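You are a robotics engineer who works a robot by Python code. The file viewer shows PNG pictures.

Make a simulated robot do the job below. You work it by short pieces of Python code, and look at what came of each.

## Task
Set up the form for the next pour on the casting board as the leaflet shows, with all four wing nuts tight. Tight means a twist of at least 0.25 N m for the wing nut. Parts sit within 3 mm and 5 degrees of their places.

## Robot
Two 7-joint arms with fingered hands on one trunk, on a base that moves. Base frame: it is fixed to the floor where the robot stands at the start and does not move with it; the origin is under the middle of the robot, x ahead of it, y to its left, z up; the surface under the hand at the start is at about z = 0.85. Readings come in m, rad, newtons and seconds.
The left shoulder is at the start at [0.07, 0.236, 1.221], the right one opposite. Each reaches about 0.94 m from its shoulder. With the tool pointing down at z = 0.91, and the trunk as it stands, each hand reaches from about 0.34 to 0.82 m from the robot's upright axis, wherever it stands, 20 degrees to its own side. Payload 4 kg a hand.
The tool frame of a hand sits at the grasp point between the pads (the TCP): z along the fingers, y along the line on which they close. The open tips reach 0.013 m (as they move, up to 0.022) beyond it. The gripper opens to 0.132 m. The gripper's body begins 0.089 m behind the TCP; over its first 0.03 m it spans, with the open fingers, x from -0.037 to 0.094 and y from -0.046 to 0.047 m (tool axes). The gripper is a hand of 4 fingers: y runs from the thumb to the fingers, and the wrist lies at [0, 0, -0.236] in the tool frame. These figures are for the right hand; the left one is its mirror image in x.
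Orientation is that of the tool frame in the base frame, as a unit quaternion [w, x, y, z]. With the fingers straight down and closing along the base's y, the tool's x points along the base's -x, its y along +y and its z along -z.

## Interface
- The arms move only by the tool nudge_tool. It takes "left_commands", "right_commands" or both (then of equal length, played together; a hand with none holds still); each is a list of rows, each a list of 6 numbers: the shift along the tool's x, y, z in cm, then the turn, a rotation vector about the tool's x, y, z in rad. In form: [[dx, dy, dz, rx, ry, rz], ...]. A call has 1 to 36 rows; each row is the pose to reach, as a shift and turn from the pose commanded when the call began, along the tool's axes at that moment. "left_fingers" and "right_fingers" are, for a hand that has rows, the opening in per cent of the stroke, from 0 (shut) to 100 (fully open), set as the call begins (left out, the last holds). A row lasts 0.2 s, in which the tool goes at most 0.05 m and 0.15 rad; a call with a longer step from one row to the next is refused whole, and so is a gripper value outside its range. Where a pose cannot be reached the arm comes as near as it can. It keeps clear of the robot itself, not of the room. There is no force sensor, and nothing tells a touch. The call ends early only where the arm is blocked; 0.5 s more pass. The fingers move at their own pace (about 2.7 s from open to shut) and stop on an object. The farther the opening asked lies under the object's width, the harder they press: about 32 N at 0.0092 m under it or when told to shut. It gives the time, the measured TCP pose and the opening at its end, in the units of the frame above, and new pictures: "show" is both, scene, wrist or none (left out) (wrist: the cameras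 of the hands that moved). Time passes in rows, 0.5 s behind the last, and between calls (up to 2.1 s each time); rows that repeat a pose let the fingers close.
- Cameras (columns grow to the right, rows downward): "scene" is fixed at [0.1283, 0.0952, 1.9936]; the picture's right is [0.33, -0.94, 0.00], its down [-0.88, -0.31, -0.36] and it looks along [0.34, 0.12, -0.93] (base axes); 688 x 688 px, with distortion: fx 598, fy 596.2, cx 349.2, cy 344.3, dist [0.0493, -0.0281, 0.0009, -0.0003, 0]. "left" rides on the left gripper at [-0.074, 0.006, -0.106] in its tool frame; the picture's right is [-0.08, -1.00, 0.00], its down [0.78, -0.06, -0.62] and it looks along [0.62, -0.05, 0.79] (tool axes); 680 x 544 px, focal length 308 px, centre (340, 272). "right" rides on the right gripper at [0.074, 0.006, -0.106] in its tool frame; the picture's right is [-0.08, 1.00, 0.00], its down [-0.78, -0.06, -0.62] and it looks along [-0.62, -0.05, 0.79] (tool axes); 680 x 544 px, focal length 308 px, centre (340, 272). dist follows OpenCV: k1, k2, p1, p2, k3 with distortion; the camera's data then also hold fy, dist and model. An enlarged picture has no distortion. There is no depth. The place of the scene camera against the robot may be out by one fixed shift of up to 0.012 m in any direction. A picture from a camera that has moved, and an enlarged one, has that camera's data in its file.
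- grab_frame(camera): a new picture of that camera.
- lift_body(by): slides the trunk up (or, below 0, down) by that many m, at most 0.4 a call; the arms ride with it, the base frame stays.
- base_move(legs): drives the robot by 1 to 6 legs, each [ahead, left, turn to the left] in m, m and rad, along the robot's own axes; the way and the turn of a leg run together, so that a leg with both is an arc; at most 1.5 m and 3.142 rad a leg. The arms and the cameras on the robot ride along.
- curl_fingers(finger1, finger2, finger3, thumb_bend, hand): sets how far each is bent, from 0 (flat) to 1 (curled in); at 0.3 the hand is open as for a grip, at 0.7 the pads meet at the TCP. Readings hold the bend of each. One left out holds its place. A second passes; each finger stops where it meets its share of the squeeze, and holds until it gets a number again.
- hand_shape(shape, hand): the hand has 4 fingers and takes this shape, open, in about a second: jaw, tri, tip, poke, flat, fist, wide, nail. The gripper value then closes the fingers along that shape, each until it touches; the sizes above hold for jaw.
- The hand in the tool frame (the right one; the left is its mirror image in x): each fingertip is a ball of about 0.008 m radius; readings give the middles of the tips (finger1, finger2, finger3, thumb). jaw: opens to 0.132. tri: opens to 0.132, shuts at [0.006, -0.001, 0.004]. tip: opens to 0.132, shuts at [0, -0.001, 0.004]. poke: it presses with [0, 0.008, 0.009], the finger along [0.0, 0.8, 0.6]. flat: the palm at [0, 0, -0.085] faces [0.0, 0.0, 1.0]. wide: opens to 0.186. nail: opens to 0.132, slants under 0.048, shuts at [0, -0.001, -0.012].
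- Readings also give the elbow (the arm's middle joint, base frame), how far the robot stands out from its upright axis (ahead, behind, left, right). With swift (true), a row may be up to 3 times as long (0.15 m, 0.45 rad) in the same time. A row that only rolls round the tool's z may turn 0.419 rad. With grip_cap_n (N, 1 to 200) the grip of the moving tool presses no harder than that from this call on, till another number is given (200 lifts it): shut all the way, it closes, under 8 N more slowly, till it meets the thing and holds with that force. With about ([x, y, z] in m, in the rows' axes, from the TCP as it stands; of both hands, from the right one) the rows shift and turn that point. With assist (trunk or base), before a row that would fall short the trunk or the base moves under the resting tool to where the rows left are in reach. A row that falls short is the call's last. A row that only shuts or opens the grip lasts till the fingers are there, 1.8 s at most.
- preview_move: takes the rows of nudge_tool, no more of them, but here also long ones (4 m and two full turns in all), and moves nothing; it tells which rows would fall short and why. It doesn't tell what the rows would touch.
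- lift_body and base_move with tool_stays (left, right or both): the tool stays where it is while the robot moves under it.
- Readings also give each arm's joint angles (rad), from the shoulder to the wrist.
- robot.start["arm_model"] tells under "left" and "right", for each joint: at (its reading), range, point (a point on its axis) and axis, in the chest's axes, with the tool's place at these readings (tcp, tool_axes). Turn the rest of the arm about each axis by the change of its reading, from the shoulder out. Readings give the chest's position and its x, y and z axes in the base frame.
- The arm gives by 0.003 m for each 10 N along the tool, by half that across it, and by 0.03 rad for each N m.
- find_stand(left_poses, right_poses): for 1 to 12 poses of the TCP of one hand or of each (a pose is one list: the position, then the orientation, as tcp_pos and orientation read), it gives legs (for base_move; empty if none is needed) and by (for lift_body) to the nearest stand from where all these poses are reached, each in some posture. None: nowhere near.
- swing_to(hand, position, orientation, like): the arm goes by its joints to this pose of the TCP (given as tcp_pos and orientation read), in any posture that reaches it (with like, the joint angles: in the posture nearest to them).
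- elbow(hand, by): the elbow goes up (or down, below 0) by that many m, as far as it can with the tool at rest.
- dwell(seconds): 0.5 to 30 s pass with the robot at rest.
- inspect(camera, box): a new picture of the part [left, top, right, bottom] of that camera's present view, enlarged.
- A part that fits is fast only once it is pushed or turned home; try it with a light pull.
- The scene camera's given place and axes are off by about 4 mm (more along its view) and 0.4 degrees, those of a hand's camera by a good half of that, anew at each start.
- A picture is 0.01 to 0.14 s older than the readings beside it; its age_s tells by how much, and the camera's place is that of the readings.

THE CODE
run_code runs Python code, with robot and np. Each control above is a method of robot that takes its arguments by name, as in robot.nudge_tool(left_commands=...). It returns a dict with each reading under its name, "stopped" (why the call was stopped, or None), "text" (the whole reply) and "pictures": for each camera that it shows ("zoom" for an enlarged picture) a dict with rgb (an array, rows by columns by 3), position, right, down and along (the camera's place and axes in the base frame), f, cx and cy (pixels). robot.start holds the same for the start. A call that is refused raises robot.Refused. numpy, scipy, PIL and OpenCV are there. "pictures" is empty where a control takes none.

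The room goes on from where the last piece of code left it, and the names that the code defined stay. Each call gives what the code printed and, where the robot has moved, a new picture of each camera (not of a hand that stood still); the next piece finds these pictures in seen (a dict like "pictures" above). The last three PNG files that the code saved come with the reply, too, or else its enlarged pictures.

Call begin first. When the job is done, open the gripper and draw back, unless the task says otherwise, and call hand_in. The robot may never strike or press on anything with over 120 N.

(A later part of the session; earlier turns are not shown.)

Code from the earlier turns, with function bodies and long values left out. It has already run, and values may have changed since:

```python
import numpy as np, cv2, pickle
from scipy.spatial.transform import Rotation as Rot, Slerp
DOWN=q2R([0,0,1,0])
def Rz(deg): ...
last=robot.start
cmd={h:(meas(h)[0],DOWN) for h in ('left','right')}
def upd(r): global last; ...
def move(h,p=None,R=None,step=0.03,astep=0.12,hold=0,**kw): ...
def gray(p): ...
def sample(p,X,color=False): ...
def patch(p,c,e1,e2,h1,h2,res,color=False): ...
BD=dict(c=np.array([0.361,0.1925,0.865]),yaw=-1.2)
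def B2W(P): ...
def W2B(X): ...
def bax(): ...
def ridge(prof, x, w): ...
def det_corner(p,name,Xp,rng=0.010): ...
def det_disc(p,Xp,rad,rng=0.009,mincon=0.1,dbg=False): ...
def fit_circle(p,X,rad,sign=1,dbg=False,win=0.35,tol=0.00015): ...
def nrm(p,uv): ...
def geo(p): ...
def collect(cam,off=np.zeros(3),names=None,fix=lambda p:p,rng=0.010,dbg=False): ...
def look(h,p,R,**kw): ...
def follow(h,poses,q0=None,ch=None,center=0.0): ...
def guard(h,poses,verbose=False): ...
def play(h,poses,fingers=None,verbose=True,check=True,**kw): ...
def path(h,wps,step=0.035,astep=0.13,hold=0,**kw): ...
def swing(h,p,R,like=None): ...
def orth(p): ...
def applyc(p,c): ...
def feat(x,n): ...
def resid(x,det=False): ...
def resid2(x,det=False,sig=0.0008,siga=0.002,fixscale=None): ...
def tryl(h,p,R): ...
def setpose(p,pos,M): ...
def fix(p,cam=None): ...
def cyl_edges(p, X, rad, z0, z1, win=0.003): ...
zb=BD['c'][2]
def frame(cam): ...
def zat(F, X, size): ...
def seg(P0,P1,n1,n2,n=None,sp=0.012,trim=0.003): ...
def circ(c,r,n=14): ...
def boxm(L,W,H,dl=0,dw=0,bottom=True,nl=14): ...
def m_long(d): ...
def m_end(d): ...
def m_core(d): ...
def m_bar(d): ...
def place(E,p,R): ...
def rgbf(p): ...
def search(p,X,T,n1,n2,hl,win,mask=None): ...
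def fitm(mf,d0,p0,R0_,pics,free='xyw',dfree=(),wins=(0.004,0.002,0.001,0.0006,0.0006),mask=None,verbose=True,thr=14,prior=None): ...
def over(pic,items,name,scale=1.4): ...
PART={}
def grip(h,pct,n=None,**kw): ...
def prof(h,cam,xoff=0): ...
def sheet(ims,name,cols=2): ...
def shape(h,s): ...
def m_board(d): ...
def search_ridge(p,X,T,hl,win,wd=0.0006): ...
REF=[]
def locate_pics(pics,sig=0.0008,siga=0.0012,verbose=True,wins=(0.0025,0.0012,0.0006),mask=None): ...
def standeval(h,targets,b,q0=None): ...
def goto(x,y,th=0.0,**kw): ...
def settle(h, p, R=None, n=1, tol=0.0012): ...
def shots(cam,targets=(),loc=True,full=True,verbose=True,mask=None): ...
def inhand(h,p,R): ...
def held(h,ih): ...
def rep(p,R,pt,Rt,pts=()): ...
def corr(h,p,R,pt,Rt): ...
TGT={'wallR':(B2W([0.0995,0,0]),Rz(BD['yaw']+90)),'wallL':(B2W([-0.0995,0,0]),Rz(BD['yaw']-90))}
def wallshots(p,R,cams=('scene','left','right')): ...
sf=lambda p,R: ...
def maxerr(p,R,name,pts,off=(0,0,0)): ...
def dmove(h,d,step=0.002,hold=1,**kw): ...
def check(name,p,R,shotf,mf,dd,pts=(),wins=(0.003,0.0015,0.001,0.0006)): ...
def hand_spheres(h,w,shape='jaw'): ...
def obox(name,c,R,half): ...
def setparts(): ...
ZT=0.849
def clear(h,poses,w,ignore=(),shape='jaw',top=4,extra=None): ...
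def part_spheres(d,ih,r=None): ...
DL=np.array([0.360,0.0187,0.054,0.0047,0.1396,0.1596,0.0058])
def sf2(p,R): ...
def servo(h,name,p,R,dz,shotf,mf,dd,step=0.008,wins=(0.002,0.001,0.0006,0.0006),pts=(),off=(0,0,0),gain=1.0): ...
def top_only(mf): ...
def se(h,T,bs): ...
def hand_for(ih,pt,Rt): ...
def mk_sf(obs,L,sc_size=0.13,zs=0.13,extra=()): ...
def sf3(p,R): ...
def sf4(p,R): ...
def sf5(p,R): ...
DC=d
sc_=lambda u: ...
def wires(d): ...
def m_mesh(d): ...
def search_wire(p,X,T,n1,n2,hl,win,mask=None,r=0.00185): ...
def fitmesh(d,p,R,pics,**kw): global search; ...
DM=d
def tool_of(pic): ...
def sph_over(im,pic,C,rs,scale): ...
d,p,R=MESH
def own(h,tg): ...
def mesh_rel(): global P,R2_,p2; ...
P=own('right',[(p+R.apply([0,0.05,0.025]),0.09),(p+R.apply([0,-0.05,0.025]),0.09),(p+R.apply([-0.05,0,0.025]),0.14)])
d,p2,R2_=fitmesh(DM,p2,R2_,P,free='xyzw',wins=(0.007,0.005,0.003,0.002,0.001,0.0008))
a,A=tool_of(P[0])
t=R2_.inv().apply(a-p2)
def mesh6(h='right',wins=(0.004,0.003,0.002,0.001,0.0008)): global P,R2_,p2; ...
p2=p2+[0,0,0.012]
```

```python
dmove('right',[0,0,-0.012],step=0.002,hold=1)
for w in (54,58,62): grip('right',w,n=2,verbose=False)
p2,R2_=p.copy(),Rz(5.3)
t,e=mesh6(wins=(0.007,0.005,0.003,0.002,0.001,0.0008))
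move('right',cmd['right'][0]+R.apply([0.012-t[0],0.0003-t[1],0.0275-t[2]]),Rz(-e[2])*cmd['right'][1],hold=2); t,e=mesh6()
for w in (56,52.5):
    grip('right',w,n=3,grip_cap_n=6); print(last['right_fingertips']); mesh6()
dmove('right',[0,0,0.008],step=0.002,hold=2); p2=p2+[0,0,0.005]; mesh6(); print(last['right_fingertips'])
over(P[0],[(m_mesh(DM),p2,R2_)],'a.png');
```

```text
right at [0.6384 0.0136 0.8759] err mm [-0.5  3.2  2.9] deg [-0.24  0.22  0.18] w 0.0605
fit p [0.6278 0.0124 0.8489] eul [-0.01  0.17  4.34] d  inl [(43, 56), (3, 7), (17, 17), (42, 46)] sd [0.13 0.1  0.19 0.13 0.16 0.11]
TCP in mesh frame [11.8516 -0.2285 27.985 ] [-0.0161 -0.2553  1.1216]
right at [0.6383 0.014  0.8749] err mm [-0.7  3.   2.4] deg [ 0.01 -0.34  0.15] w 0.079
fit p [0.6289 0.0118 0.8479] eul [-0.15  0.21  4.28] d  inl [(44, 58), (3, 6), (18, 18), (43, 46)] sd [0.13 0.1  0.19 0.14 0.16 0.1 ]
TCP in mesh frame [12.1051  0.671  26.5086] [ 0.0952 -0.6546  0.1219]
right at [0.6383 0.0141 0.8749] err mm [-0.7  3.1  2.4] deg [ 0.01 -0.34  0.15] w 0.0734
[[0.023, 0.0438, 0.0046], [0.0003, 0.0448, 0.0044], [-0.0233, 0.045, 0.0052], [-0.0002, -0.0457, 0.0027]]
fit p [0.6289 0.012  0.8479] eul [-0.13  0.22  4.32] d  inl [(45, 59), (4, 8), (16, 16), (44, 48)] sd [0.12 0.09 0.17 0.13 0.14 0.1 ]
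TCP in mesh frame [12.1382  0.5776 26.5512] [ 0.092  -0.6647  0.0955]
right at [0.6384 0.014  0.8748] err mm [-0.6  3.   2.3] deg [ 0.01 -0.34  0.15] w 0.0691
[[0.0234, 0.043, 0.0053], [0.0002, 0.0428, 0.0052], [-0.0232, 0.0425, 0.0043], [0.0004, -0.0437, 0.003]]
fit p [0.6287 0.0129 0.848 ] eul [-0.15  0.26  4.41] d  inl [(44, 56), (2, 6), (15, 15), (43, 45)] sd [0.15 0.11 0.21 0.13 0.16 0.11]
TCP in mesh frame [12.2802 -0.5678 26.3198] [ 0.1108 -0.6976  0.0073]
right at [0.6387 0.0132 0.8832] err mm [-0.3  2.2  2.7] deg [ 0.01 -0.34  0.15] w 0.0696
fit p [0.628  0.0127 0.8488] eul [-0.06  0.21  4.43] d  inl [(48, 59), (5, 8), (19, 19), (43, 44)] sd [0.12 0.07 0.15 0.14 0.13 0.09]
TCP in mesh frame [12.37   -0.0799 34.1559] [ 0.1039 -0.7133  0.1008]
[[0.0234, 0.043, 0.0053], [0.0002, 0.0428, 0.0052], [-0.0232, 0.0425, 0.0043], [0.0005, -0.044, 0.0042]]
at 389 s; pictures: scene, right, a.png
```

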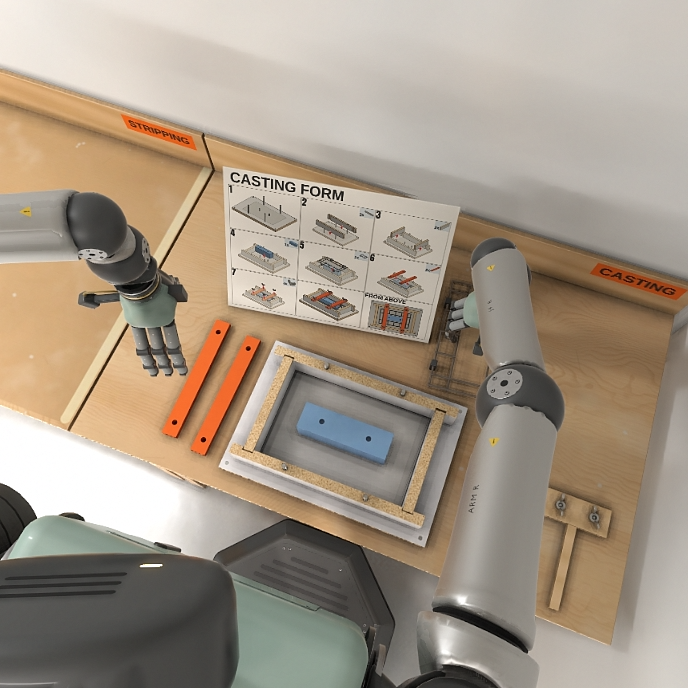

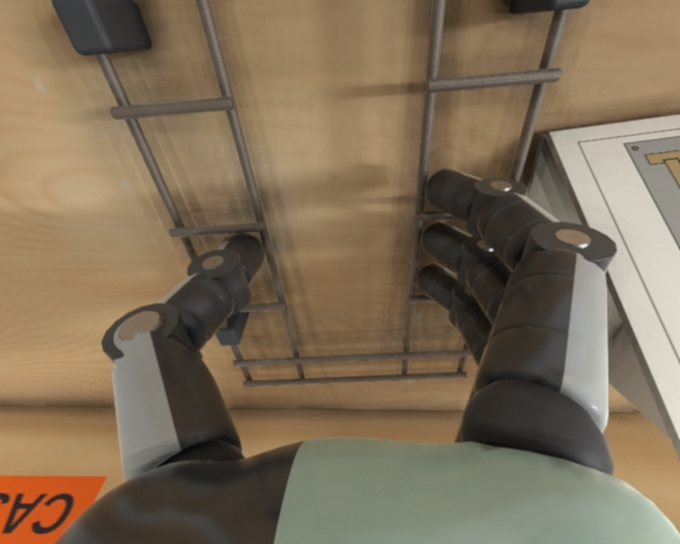

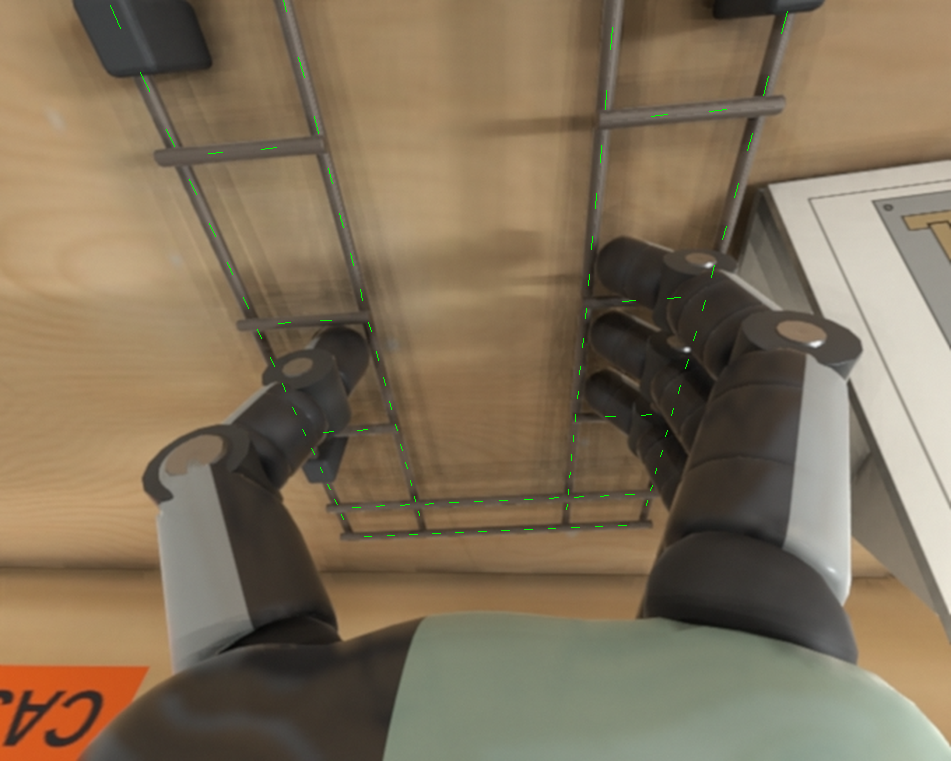

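```python
grip('right',58,n=2)
dmove('right',[0,0,0.0278-0.0342],step=0.002,hold=2); t,e=mesh6()
grip('right',48,n=8,grip_cap_n=6); print(last['right_fingertips']); mesh6()
dmove('right',[0,0,0.006],step=0.001,hold=2); p2=p2+[0,0,0.004]; mesh6(); print(last['right_fingertips'])
over(P[0],[(m_mesh(DM),p2,R2_)],'a.png');
```

```text
right at [0.6386 0.013  0.883 ] err mm [-0.4  2.   2.5] deg [ 0.01 -0.34  0.15] w 0.0758
right at [0.6377 0.0144 0.8753] err mm [-1.3  3.4  1.2] deg [-0.11 -0.23  0.15] w 0.0758
fit p [0.6276 0.0124 0.8482] eul [-0.08  0.19  4.43] d  inl [(44, 56), (3, 7), (18, 18), (43, 46)] sd [0.12 0.09 0.18 0.13 0.15 0.1 ]
TCP in mesh frame [12.1509  0.6949 27.1898] [ 0.053  -0.4691  0.046 ]
right at [0.6379 0.0142 0.8752] err mm [-1.1  3.2  1.1] deg [-0.11 -0.23  0.15] w 0.0671
[[0.023, 0.0413, 0.0052], [0.0004, 0.041, 0.0051], [-0.0226, 0.0401, 0.0054], [0.0002, -0.0448, 0.0043]]
fit p [0.6274 0.0125 0.8484] eul [-0.08  0.24  4.39] d  inl [(46, 56), (3, 7), (18, 18), (43, 45)] sd [0.14 0.1  0.19 0.13 0.15 0.1 ]
TCP in mesh frame [12.4634  0.3777 26.9676] [-0.0083 -0.5302  0.095 ]
right at [0.638  0.0136 0.8816] err mm [-1.   2.6  1.5] deg [-0.11 -0.23  0.15] w 0.0664
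fit p [0.6284 0.0131 0.8558] eul [ 1.38 -3.37  4.74] d  inl [(59, 67), (5, 8), (18, 18), (48, 48)] sd [0.1  0.06 0.13 0.12 0.13 0.08]
TCP in mesh frame [12.7353  0.111  26.4884] [-1.4911  3.1176 -0.3185]
[[0.023, 0.0413, 0.0052], [0.0004, 0.0398, 0.0055], [-0.0227, 0.0405, 0.0053], [-0.0003, -0.0434, 0.0047]]
at 395 s; pictures: scene, right, a.png
```

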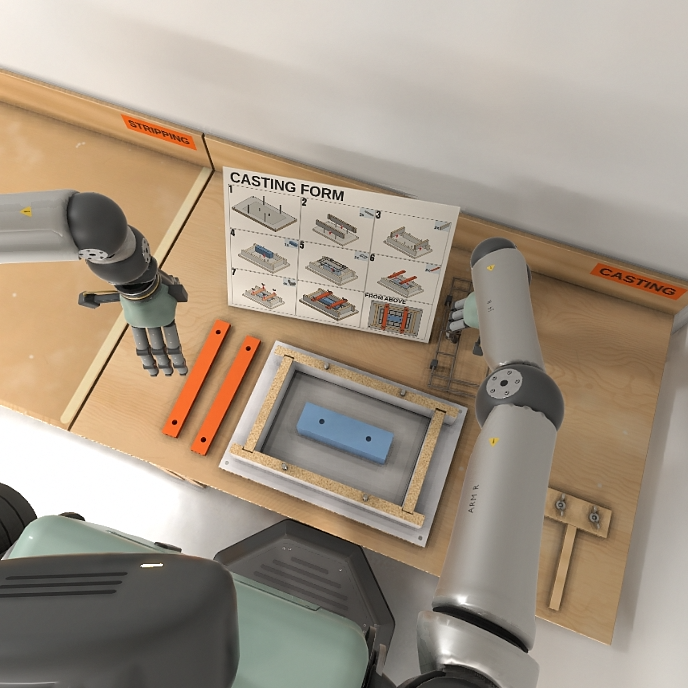

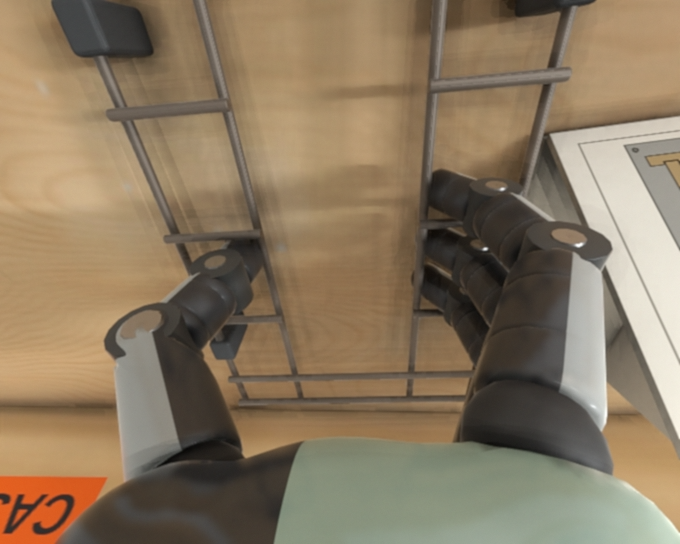

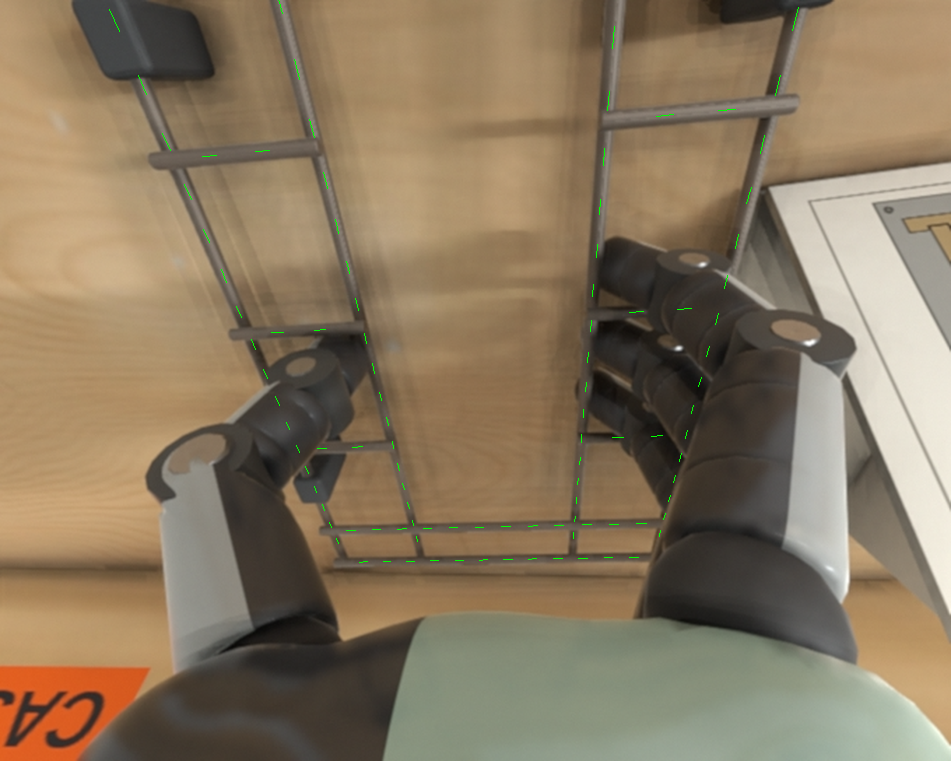

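```python
dmove('right',[0,0,0.006],step=0.001,hold=1); p2=p2+[0,0,0.005]; mesh6()
upd(robot.dwell(seconds=3)); mesh6(); print(last['right_fingertips'],last['right_gripper_width'])
over(P[0],[(m_mesh(DM),p2,R2_)],'a.png');
```

```text
right at [0.6388 0.0129 0.888 ] err mm [-0.2  1.9  1.9] deg [ 0.01 -0.34  0.15] w 0.0653
fit p [0.6299 0.0132 0.8617] eul [ 2.56 -7.14  4.85] d  inl [(58, 64), (9, 10), (17, 18), (45, 45)] sd [0.09 0.05 0.11 0.15 0.14 0.08]
TCP in mesh frame [13.0006 -0.309  25.8028] [-2.7529  6.712  -0.6992]
fit p [0.6298 0.0131 0.8616] eul [ 2.56 -7.05  4.86] d  inl [(52, 60), (9, 11), (18, 18), (45, 47)] sd [0.09 0.05 0.11 0.15 0.14 0.08]
TCP in mesh frame [12.984  -0.3182 25.7901] [-2.7567  6.6265 -0.7073]
[[0.023, 0.0413, 0.0052], [0.0004, 0.0398, 0.0055], [-0.0237, 0.0387, 0.005], [-0.0003, -0.0434, 0.0047]] 0.0653
at 399 s; pictures: scene, right, a.png
```

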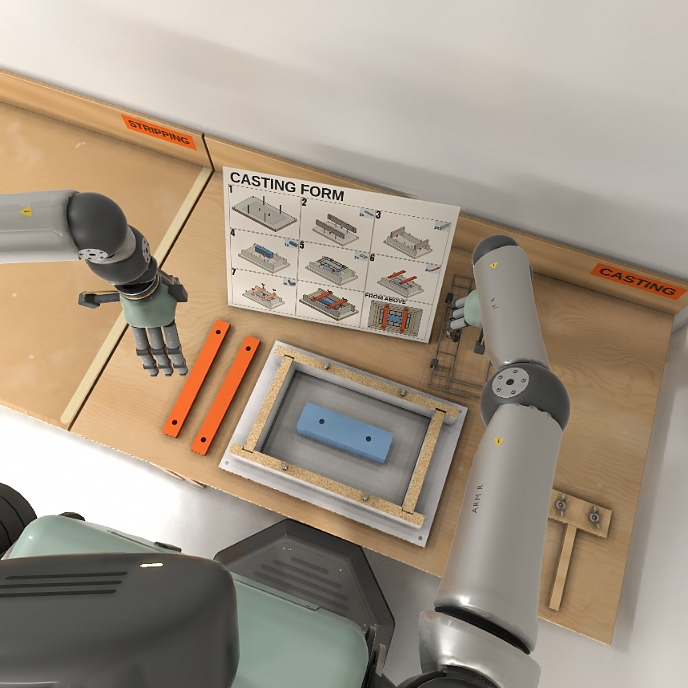

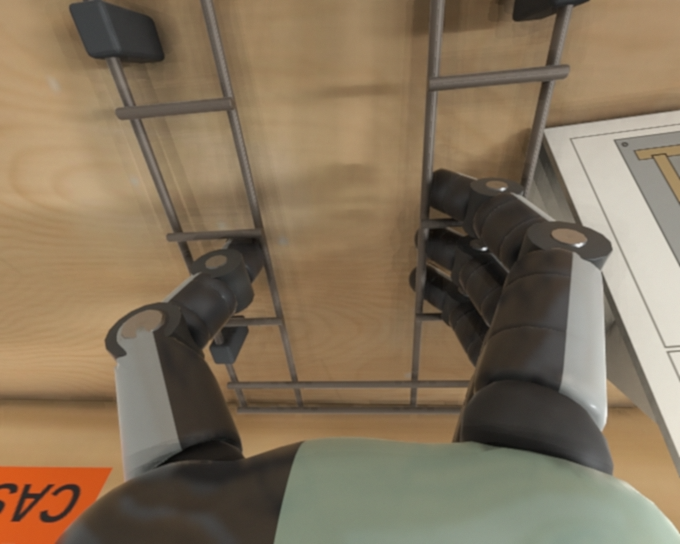

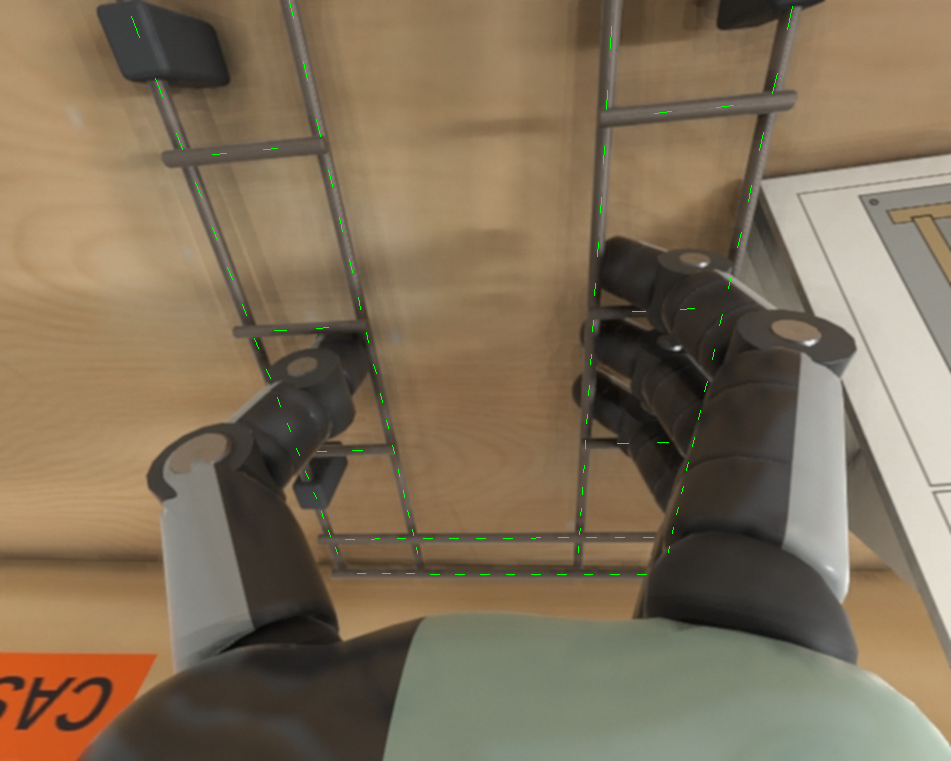

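```python
def feet(p,R): return np.array([(p+R.apply([a*0.07,b*0.07,0]))[2] for a in(-1,1) for b in(-1,1)])
for i in range(3):
    dmove('right',[0,0,0.005],step=0.001,hold=1); p2=p2+[0,0,0.005]; t,e=mesh6(); print('feet',(feet(p2,R2_)-ZT)*1000,last['right_fingertips'])
    if abs(e[1])>16: break
over(P[0],[(m_mesh(DM),p2,R2_)],'a.png');
```

```text
right at [0.6392 0.0125 0.8934] err mm [0.2 1.5 2.3] deg [ 0.01 -0.34  0.15] w 0.0652
fit p [0.6304 0.0133 0.8651] eul [ 2.73 -7.35  4.86] d  inl [(63, 71), (9, 12), (18, 18), (48, 48)] sd [0.08 0.04 0.09 0.13 0.11 0.08]
TCP in mesh frame [12.9574 -0.352  25.7628] [-2.9165  6.9508 -0.7079]
feet [ 3.8656 10.4907 21.7815 28.4066] [[0.023, 0.0413, 0.0052], [0.0004, 0.0398, 0.0055], [-0.0237, 0.0387, 0.005], [-0.0003, -0.0434, 0.0047]]
right at [0.6379 0.0132 0.8991] err mm [-1.1  2.2  3. ] deg [ 0.01 -0.34  0.15] w 0.0652
fit p [0.6284 0.0127 0.8711] eul [ 2.87 -7.24  4.81] d  inl [(61, 67), (9, 10), (18, 18), (45, 46)] sd [0.07 0.04 0.08 0.12 0.09 0.08]
TCP in mesh frame [12.9524 -0.352  25.7965] [-2.9328  6.9423 -0.7287]
feet [ 9.776  16.7306 27.4287 34.3833] [[0.023, 0.0413, 0.0052], [0.0004, 0.0398, 0.0055], [-0.0237, 0.0387, 0.005], [-0.0003, -0.0434, 0.0047]]
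right at [0.638  0.0125 0.9037] err mm [-1.   1.5  2.6] deg [ 0.01 -0.34  0.15] w 0.0647
fit p [0.6298 0.0145 0.8765] eul [ 2.26 -7.87  4.88] d  inl [(55, 67), (10, 11), (18, 18), (47, 50)] sd [0.06 0.03 0.07 0.14 0.08 0.08]
TCP in mesh frame [12.9047 -0.8564 25.3455] [-2.5283  7.5083 -0.7665]
feet [15.2192 20.6842 34.3879 39.853 ] [[0.0232, 0.0419, 0.0059], [0.0004, 0.0398, 0.0055], [-0.0225, 0.0385, 0.0054], [-0.0003, -0.0423, 0.0034]]
at 403 s; pictures: scene, right, a.png
```

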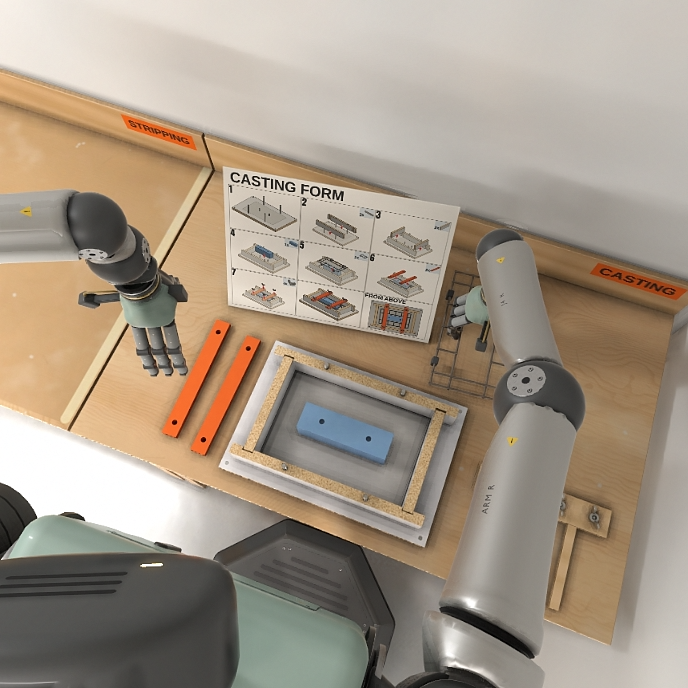

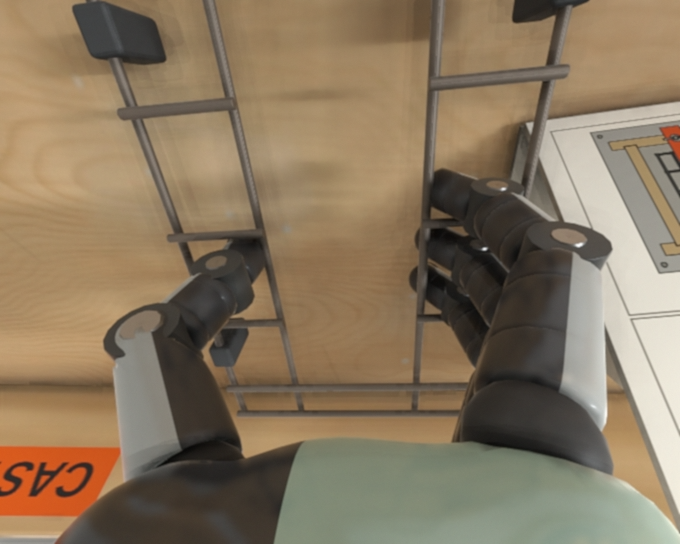

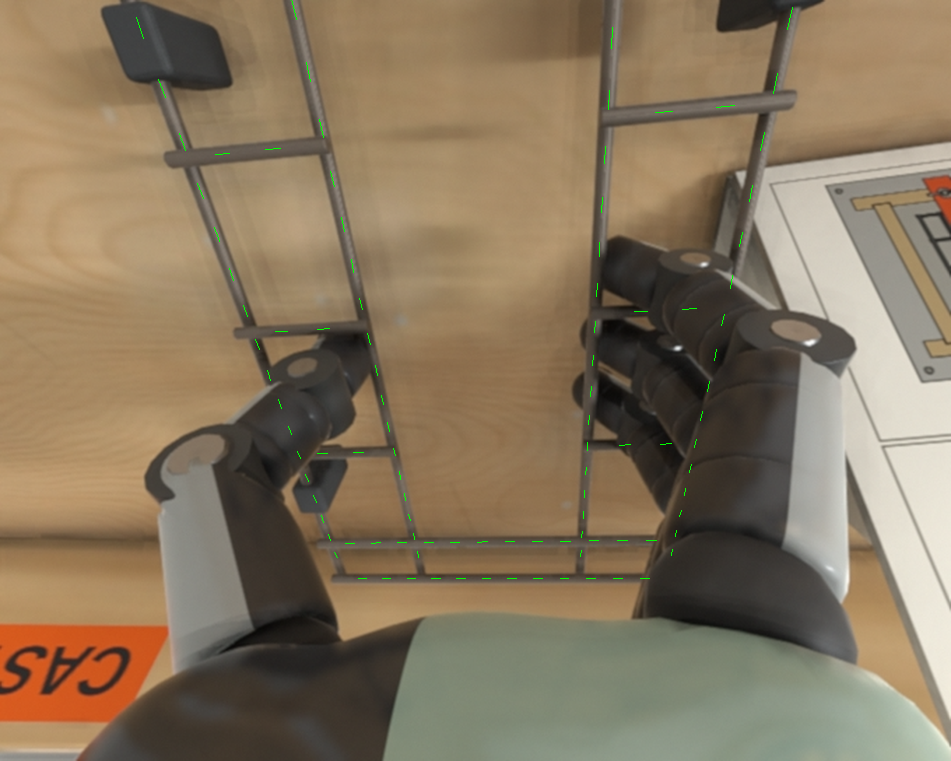

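```python
def mesh_to(pt,Rt,step=0.004,astep=0.02,hold=1):
    global p2,R2_
    a,A=corr('right',p2,R2_,np.array(pt),Rt); move('right',a,A,step=step,astep=astep,hold=hold); p2,R2_=np.array(pt),Rt
mesh_to([0.63,-0.025,0.872],Rz(4)); t,e=mesh6()
upd(robot.dwell(seconds=8)); t,e=mesh6(); print(last['right_fingertips'],last['right_gripper_width'])
mesh_to([0.645,-0.07,0.872],Rz(-5),step=0.008,astep=0.04); t,e=mesh6();print(last['right_fingertips'],last['right_gripper_width'],last['right_elbow'])
over(P[0],[(m_mesh(DM),p2,R2_)],'a.png');
```

```text
Traceback (most recent call last):
  File "code88", line 4, in mesh_to
    a,A=corr('right',p2,R2_,np.array(pt),Rt); move('right',a,A,step=step,astep=astep,hold=hold); p2,R2_=np.array(pt),Rt
                                              ~~~~^^^^^^^^^^^^^^^^^^^^^^^^^^^^^^^^^^^^^^^^^^^^^
  File "code6", line 56, in move
    return play(h,poses,**kw)
  File "code19", line 16, in play
    if check and (max(np.linalg.norm(p-cmd[h][0]) for p,R in poses)>0.012 or max((cmd[h][1].inv()*R).magnitude() for p,R in poses)>0.1): guard(h,poses)
                                                                                                                                         ~~~~~^^^^^^^^^
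  File "code19", line 13, in guard
    if er>0.004: raise RuntimeError('guard: unreachable %.3f q %s'%(er,qf))
                 ^^^^^^^^^^^^^^^^^^^^^^^^^^^^^^^^^^^^^^^^^^^^^^^^^^^^^^^^^^
RuntimeError: guard: unreachable 0.170 q [ 1.4094 -0.032  -2.5656  0.3415 -0.6427  1.1189  0.9506]
at 403 s; pictures: none, as the robot has not moved
```

```python
mesh_to([0.615,-0.06,p2[2]],Rz(-6)*R2_,step=0.008,astep=0.04); t,e=mesh6();print(last['right_fingertips'],last['right_gripper_width'],last['right_elbow'])
upd(robot.dwell(seconds=8)); t,e=mesh6(); print(last['right_fingertips'],last['right_gripper_width'])
over(P[0],[(m_mesh(DM),p2,R2_)],'a.png');
```

```text
right at [ 0.6229 -0.0602  0.9022] err mm [-0.9  4.2  1.1] deg [-0.    0.   -0.15] w 0.0651
fit p [ 0.6139 -0.0595  0.8759] eul [ 2.93 -7.67 -1.6 ] d  inl [(60, 61), (12, 12), (17, 18), (41, 44)] sd [0.06 0.03 0.06 0.14 0.08 0.07]
TCP in mesh frame [12.9202 -0.8093 25.1555] [-3.0376  7.6467 -0.7147]
[[0.0232, 0.0419, 0.0059], [0.0004, 0.0398, 0.0055], [-0.0225, 0.0393, 0.0051], [-0.0001, -0.043, 0.0043]] 0.0651 [0.3576, -0.1028, 1.332]
fit p [ 0.6139 -0.06    0.8762] eul [ 2.91 -7.69 -1.6 ] d  inl [(59, 61), (12, 12), (17, 18), (39, 40)] sd [0.06 0.03 0.06 0.14 0.08 0.07]
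TCP in mesh frame [12.9138 -0.8068 25.1446] [-3.0448  7.6555 -0.7234]
[[0.0232, 0.0419, 0.0059], [0.0004, 0.0398, 0.0055], [-0.0225, 0.0393, 0.0051], [-0.0001, -0.043, 0.0043]] 0.0651
at 415 s; pictures: scene, right, a.png
```

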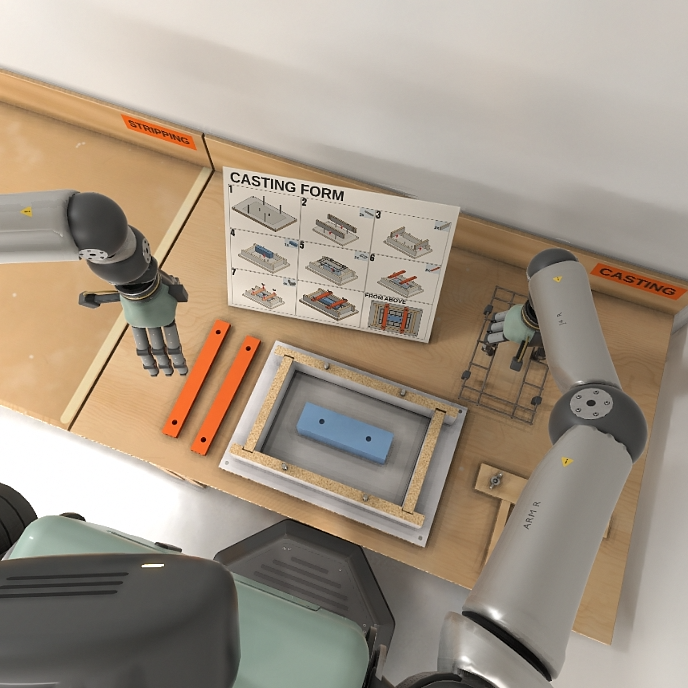

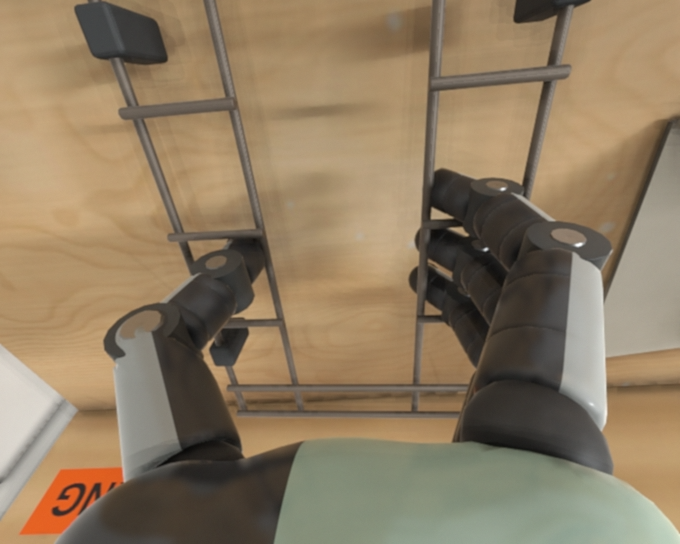

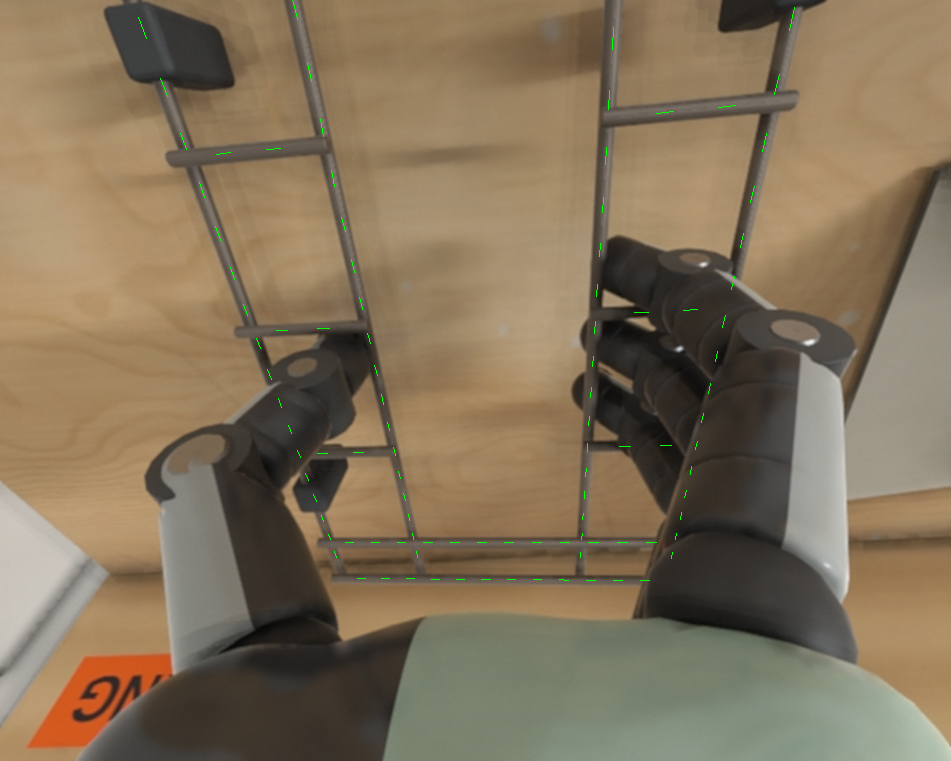

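```python
TGT['mesh']=(B2W([0,0,0]),Rz(BD['yaw']+90))
yaw_now=R2_.as_euler('xyz',degrees=True)[2]
mesh_to([0.615,-0.07,0.892],R2_,step=0.005)
mesh_to([0.612,-0.07,0.892],Rz(88.9-yaw_now)*R2_,step=0.008,astep=0.05); t,e=mesh6()
assert abs(e[1]-7.7)<3 and abs(e[0]+3)<3
mesh_to([0.60,-0.05,0.90],TGT['mesh'][1],step=0.005,astep=0.02); t,e=mesh6()
assert abs(e[1]-7.7)<3 and abs(e[0]+3)<3
mesh_to([0.58,-0.04,0.96],TGT['mesh'][1],step=0.007)
mesh_to(B2W([0,0,0.093]),TGT['mesh'][1],step=0.009,hold=2); t,e=mesh6(); rep(p2,R2_,*TGT['mesh'])
print(last['right_fingertips'],last['right_gripper_width'],last['right_elbow'])
```

```text
right at [ 0.6229 -0.0714  0.9186] err mm [-2.   3.   1.7] deg [-0.    0.   -0.15] w 0.0646
right at [ 0.6158 -0.0573  0.9191] err mm [-0.5  2.8  2.2] deg [ 0.08 -0.08  0.05] w 0.0645
fit p [ 0.6138 -0.0665  0.8923] eul [ 4.01 -7.27 89.47] d  inl [(58, 71), (12, 12), (16, 17), (35, 46)] sd [0.03 0.06 0.05 0.07 0.12 0.07]
TCP in mesh frame [12.6467 -1.094  24.9328] [-4.1343  7.2121 -1.1179]
right at [ 0.6002 -0.0384  0.926 ] err mm [-0.8  2.1  2.3] deg [-0.1  -0.15  0.13] w 0.0644
fit p [ 0.598  -0.0485  0.9002] eul [-0.14  0.43 88.93] d  inl [(56, 69), (12, 12), (17, 17), (38, 45)] sd [0.03 0.05 0.06 0.07 0.13 0.06]
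TCP in mesh frame [12.5816 -1.1782 25.0643] [-4.2137  6.7228 -1.123 ]
right at [ 0.5812 -0.029   0.9848] err mm [-1.8  3.2  1.3] deg [-0.04  0.03 -0.02] w 0.0644
right at [0.3603 0.2024 0.9829] err mm [-0.5  1.9 -0.5] deg [-0.21 -0.13  0.06] w 0.0645
fit p [0.3583 0.192  0.958 ] eul [ 0.82 -0.34 88.75] d  inl [(57, 63), (13, 13), (17, 17), (34, 39)] sd [0.03 0.06 0.06 0.08 0.13 0.06]
TCP in mesh frame [12.6017 -1.2035 24.7657] [-4.8761  7.127  -1.0914]
off mm [ 0.6  -0.62 91.14] deg [ 0.34  0.81 -0.17] []
[[0.0237, 0.0409, 0.0052], [-0.0002, 0.04, 0.0053], [-0.0225, 0.0393, 0.0051], [0.0002, -0.042, 0.004]] 0.0645 [0.3672, -0.0093, 1.4227]
at 436 s; pictures: scene, right, 946_zoom.png, 947_zoom.png, 948_zoom.png
```

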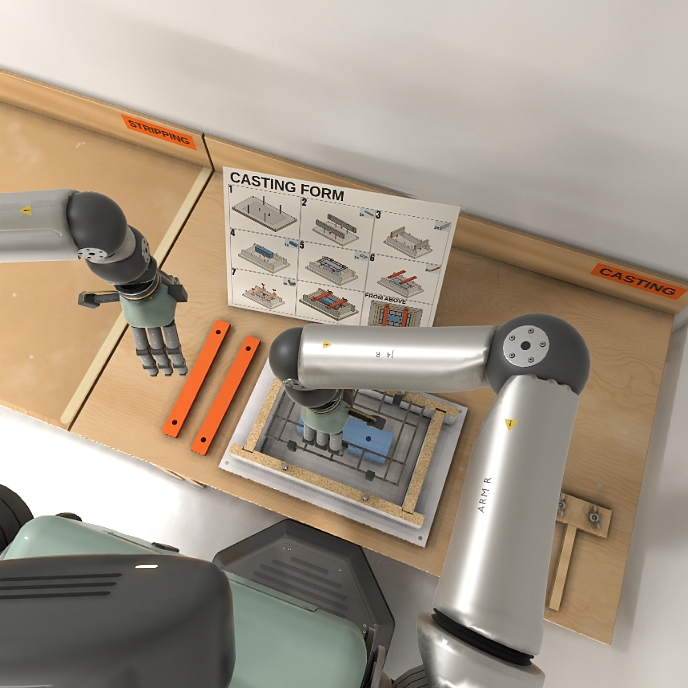

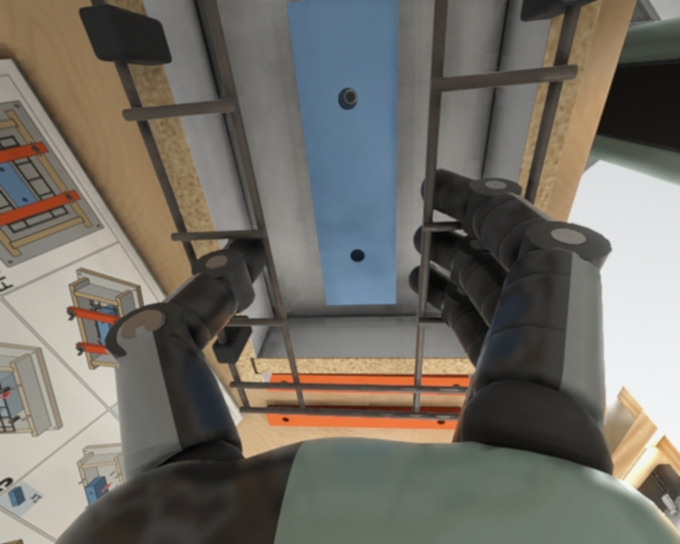

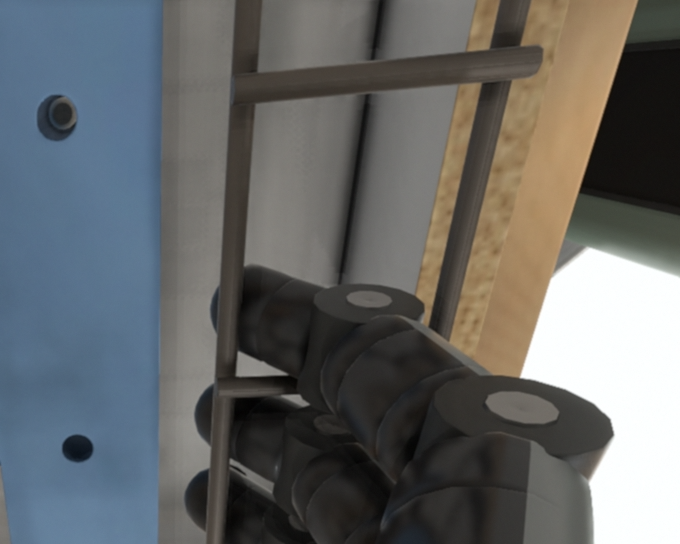

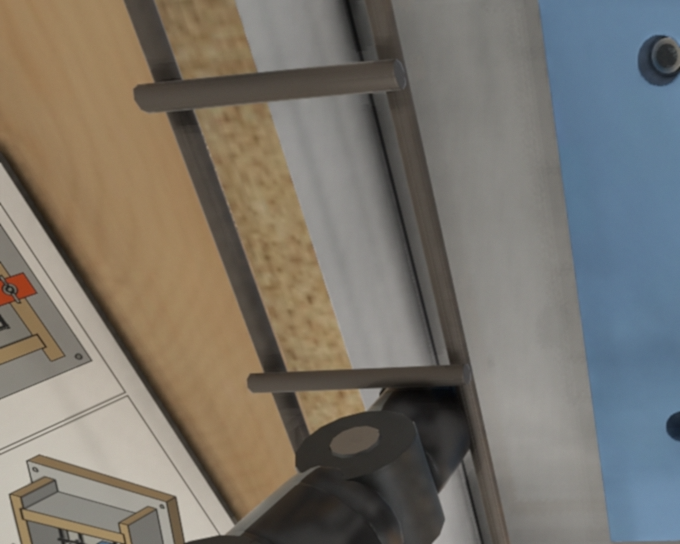

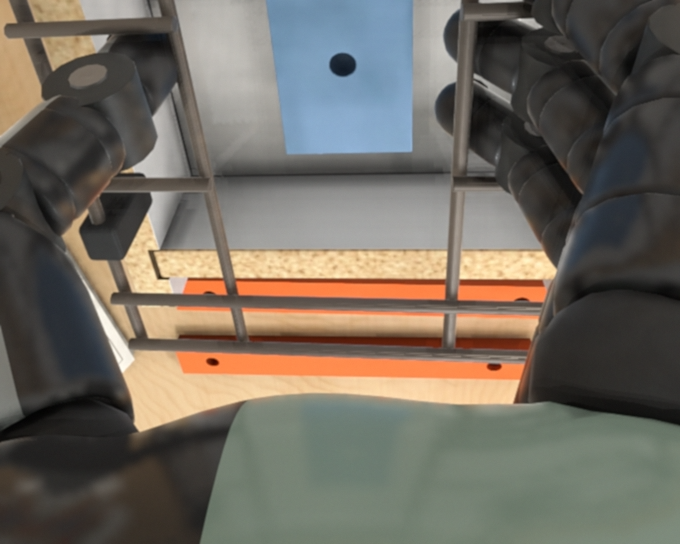

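```python
REF[:]=[(top_only(m_long)(DL),)+PART[n][1:] for n in ('wallR','wallL')]+[(top_only(m_core)(DC),)+PART['core'][1:]]
def mesh_all(free='xyzuvw',wins=(0.004,0.003,0.002,0.001,0.0008),cams=('right',)):
    global P,p2,R2_
    w=lambda x,y:p2+R2_.apply([x,y,0.025])
    P=shots('scene',[(w(0.06,0),0.2),(w(-0.06,0),0.2)],full=False)
    for c in cams: P+=shots(c,[(w(-0.02,0.05),0.1),(w(-0.02,-0.05),0.1),(w(0.08,0),0.16)])
    d,p2,R2_=fitmesh(DM,p2,R2_,P,free=free,wins=wins); rep(p2,R2_,*TGT['mesh'])
    print('feet',(feet(p2,R2_)-zb)*1000)
for dz in (0.045,0.02,0.006):
    mesh_to(B2W([0,0,dz]),TGT['mesh'][1],step=0.004,hold=2); mesh_all()
    assert np.linalg.norm((p2-TGT['mesh'][0])[:2])<0.003
sheet([over(q,[(m_mesh(DM),p2,R2_)],'a.png',1) for q in (P[1],P[2])],'a.png')
```

```text
right at [0.3593 0.204  0.9384] err mm [-0.5  2.7  1.1] deg [-0.1  -0.22 -0.22] w 0.0645
loc right [ 0.74 -0.73  0.63] [ 0.047 -0.048  0.078] inl 234 289 sd [0.07 0.08 0.06]
fit p [0.3582 0.1924 0.9133] eul [ 0.04 -0.13 88.83] d  inl [(32, 32), (67, 67), (53, 68), (13, 13), (17, 17), (34, 44)] sd [0.03 0.03 0.05 0.06 0.09 0.04]
off mm [ 0.5  -0.24 46.36] deg [ 0.13  0.04 -0.08] []
feet [46.1544 46.252  46.4684 46.566 ]
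right at [0.359  0.203  0.9121] err mm [-0.3  1.4  1.2] deg [ 0.03 -0.18 -0.3 ] w 0.0645
loc right [-0.14 -0.01 -0.25] [ 0.062  0.027 -0.073] inl 164 186 sd [0.07 0.09 0.08]
fit p [0.358  0.1914 0.887 ] eul [ 0.03 -0.08 88.8 ] d  inl [(25, 27), (61, 66), (35, 51), (13, 14), (16, 18), (28, 35)] sd [0.04 0.05 0.09 0.16 0.16 0.06]
off mm [ 0.27 -1.2  20.05] deg [ 0.08  0.03 -0.12] []
feet [19.9172 20.0027 20.1056 20.191 ]
right at [0.358  0.2043 0.8969] err mm [-1.   1.5  0.1] deg [ 0.   -0.19  0.07] w 0.0645
loc right [-0.41 -0.12  0.96] [ 0.009 -0.    -0.005] inl 149 165 sd [0.08 0.09 0.07]
fit p [0.3634 0.1926 0.866 ] eul [-9.15 -0.24 89.  ] d  inl [(13, 25), (36, 50), (14, 22), (11, 11), (3, 4), (7, 14)] sd [0.08 0.11 0.22 0.3  0.47 0.1 ]
off mm [ 5.67  0.02 -0.86] deg [ 0.25 -9.15  0.06] []
feet [  9.9664 -12.2931  10.5639 -11.6956]
Traceback (most recent call last):
  File "code91", line 12, in <module>
    assert np.linalg.norm((p2-TGT['mesh'][0])[:2])<0.003
           ^^^^^^^^^^^^^^^^^^^^^^^^^^^^^^^^^^^^^^^^^^^^^
AssertionError
at 442 s; pictures: scene, right, 971_zoom.png, 972_zoom.png, 973_zoom.png
```

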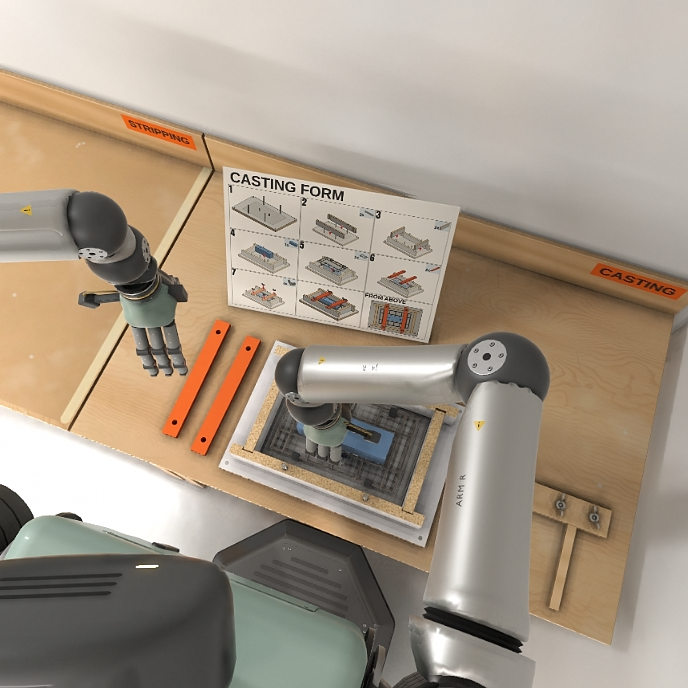

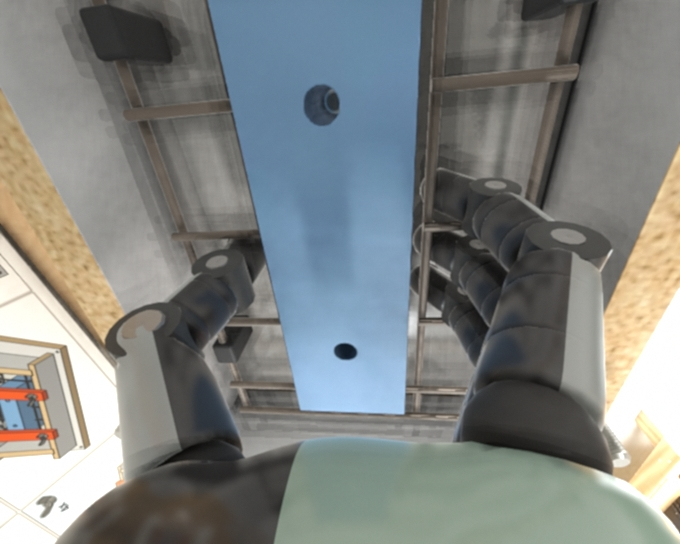

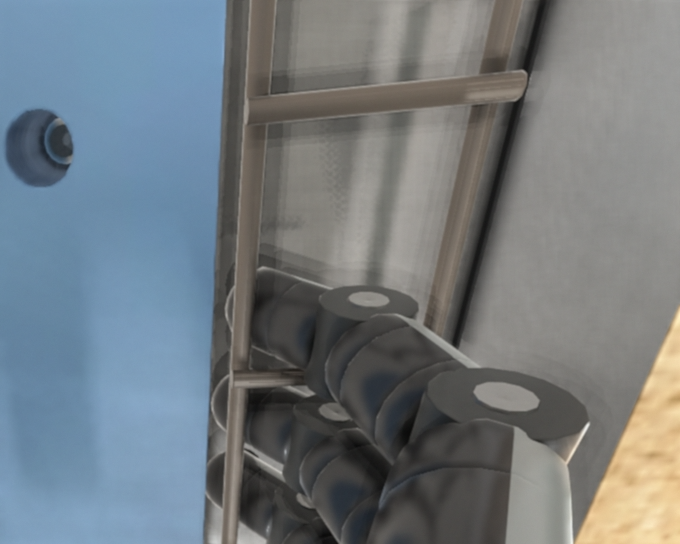

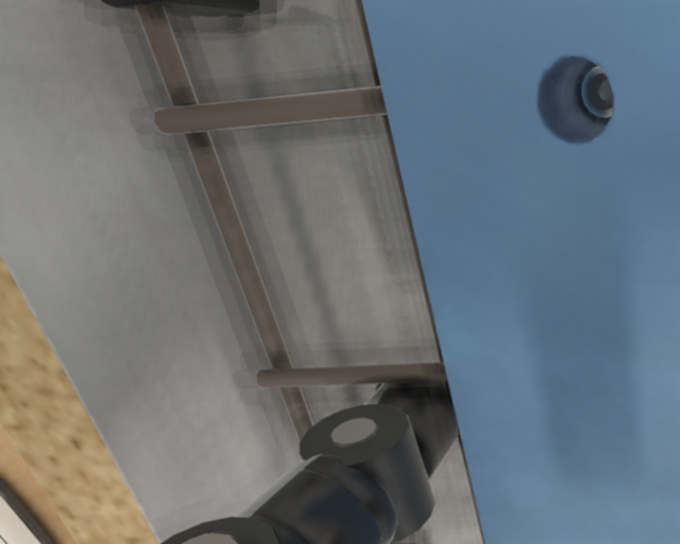

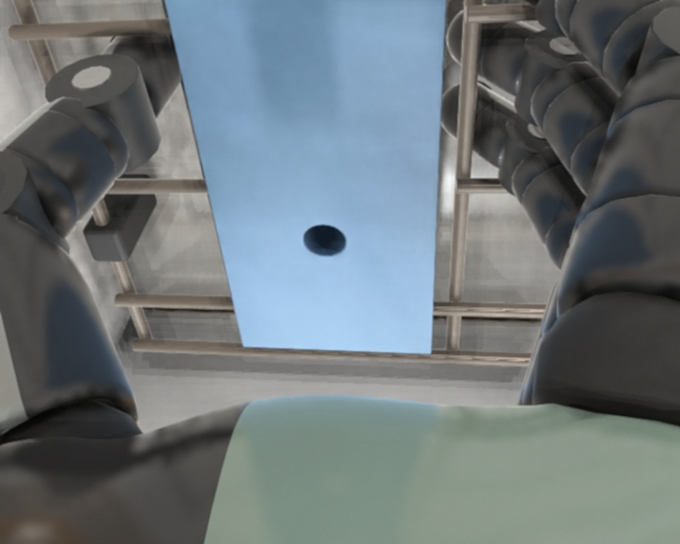

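```python
tM=np.array([0.0126,-0.0012,0.0248]); EM=Rot.from_euler('xyz',[-4.88,7.13,-1.09],degrees=True)*DOWN
def mesh_from_hand():
    global p2,R2_,P
    P=shots('right'); a,A=tool_of(P[0]); R2_=A*EM.inv(); p2=a-R2_.apply(tM); rep(p2,R2_,*TGT['mesh'])
mesh_from_hand()
over(P[0],[(m_mesh(DM),p2,R2_)],'a.png')
mesh_to(B2W([0,0,-0.0008]),TGT['mesh'][1],step=0.001,hold=2); mesh_from_hand()
for w in (53,57,61): grip('right',w,n=3,verbose=False)
print(last['right_fingertips'])
P=shots('right'); over(P[0],[(m_mesh(DM),)+TGT['mesh']],'b.png');
```

```text
loc right [-0.37 -0.14  0.9 ] [ 0.025  0.006 -0.006] inl 67 77 sd [0.1  0.13 0.1 ]
off mm [ 0.11 -0.28  5.67] deg [-0.13 -0.2   0.11] []
right at [0.3589 0.2056 0.8915] err mm [-0.1  2.5  1.1] deg [-0.13 -0.39  0.18] w 0.0642
loc right [ 0.12 -0.41 -0.31] [ 0.086 -0.058 -0.016] inl 78 87 sd [0.1  0.11 0.09]
off mm [ 0.61  1.05 -0.08] deg [-0.18 -0.21  0.12] []
[[0.0229, 0.0487, 0.0047], [-0.0003, 0.0483, 0.0046], [-0.0233, 0.0499, 0.0048], [0.0, -0.0508, 0.0031]]
loc right [0.32 1.4  0.21] [ 0.029 -0.009  0.005] inl 74 84 sd [0.1  0.11 0.09]
at 448 s; pictures: scene, right, a.png, b.png
```

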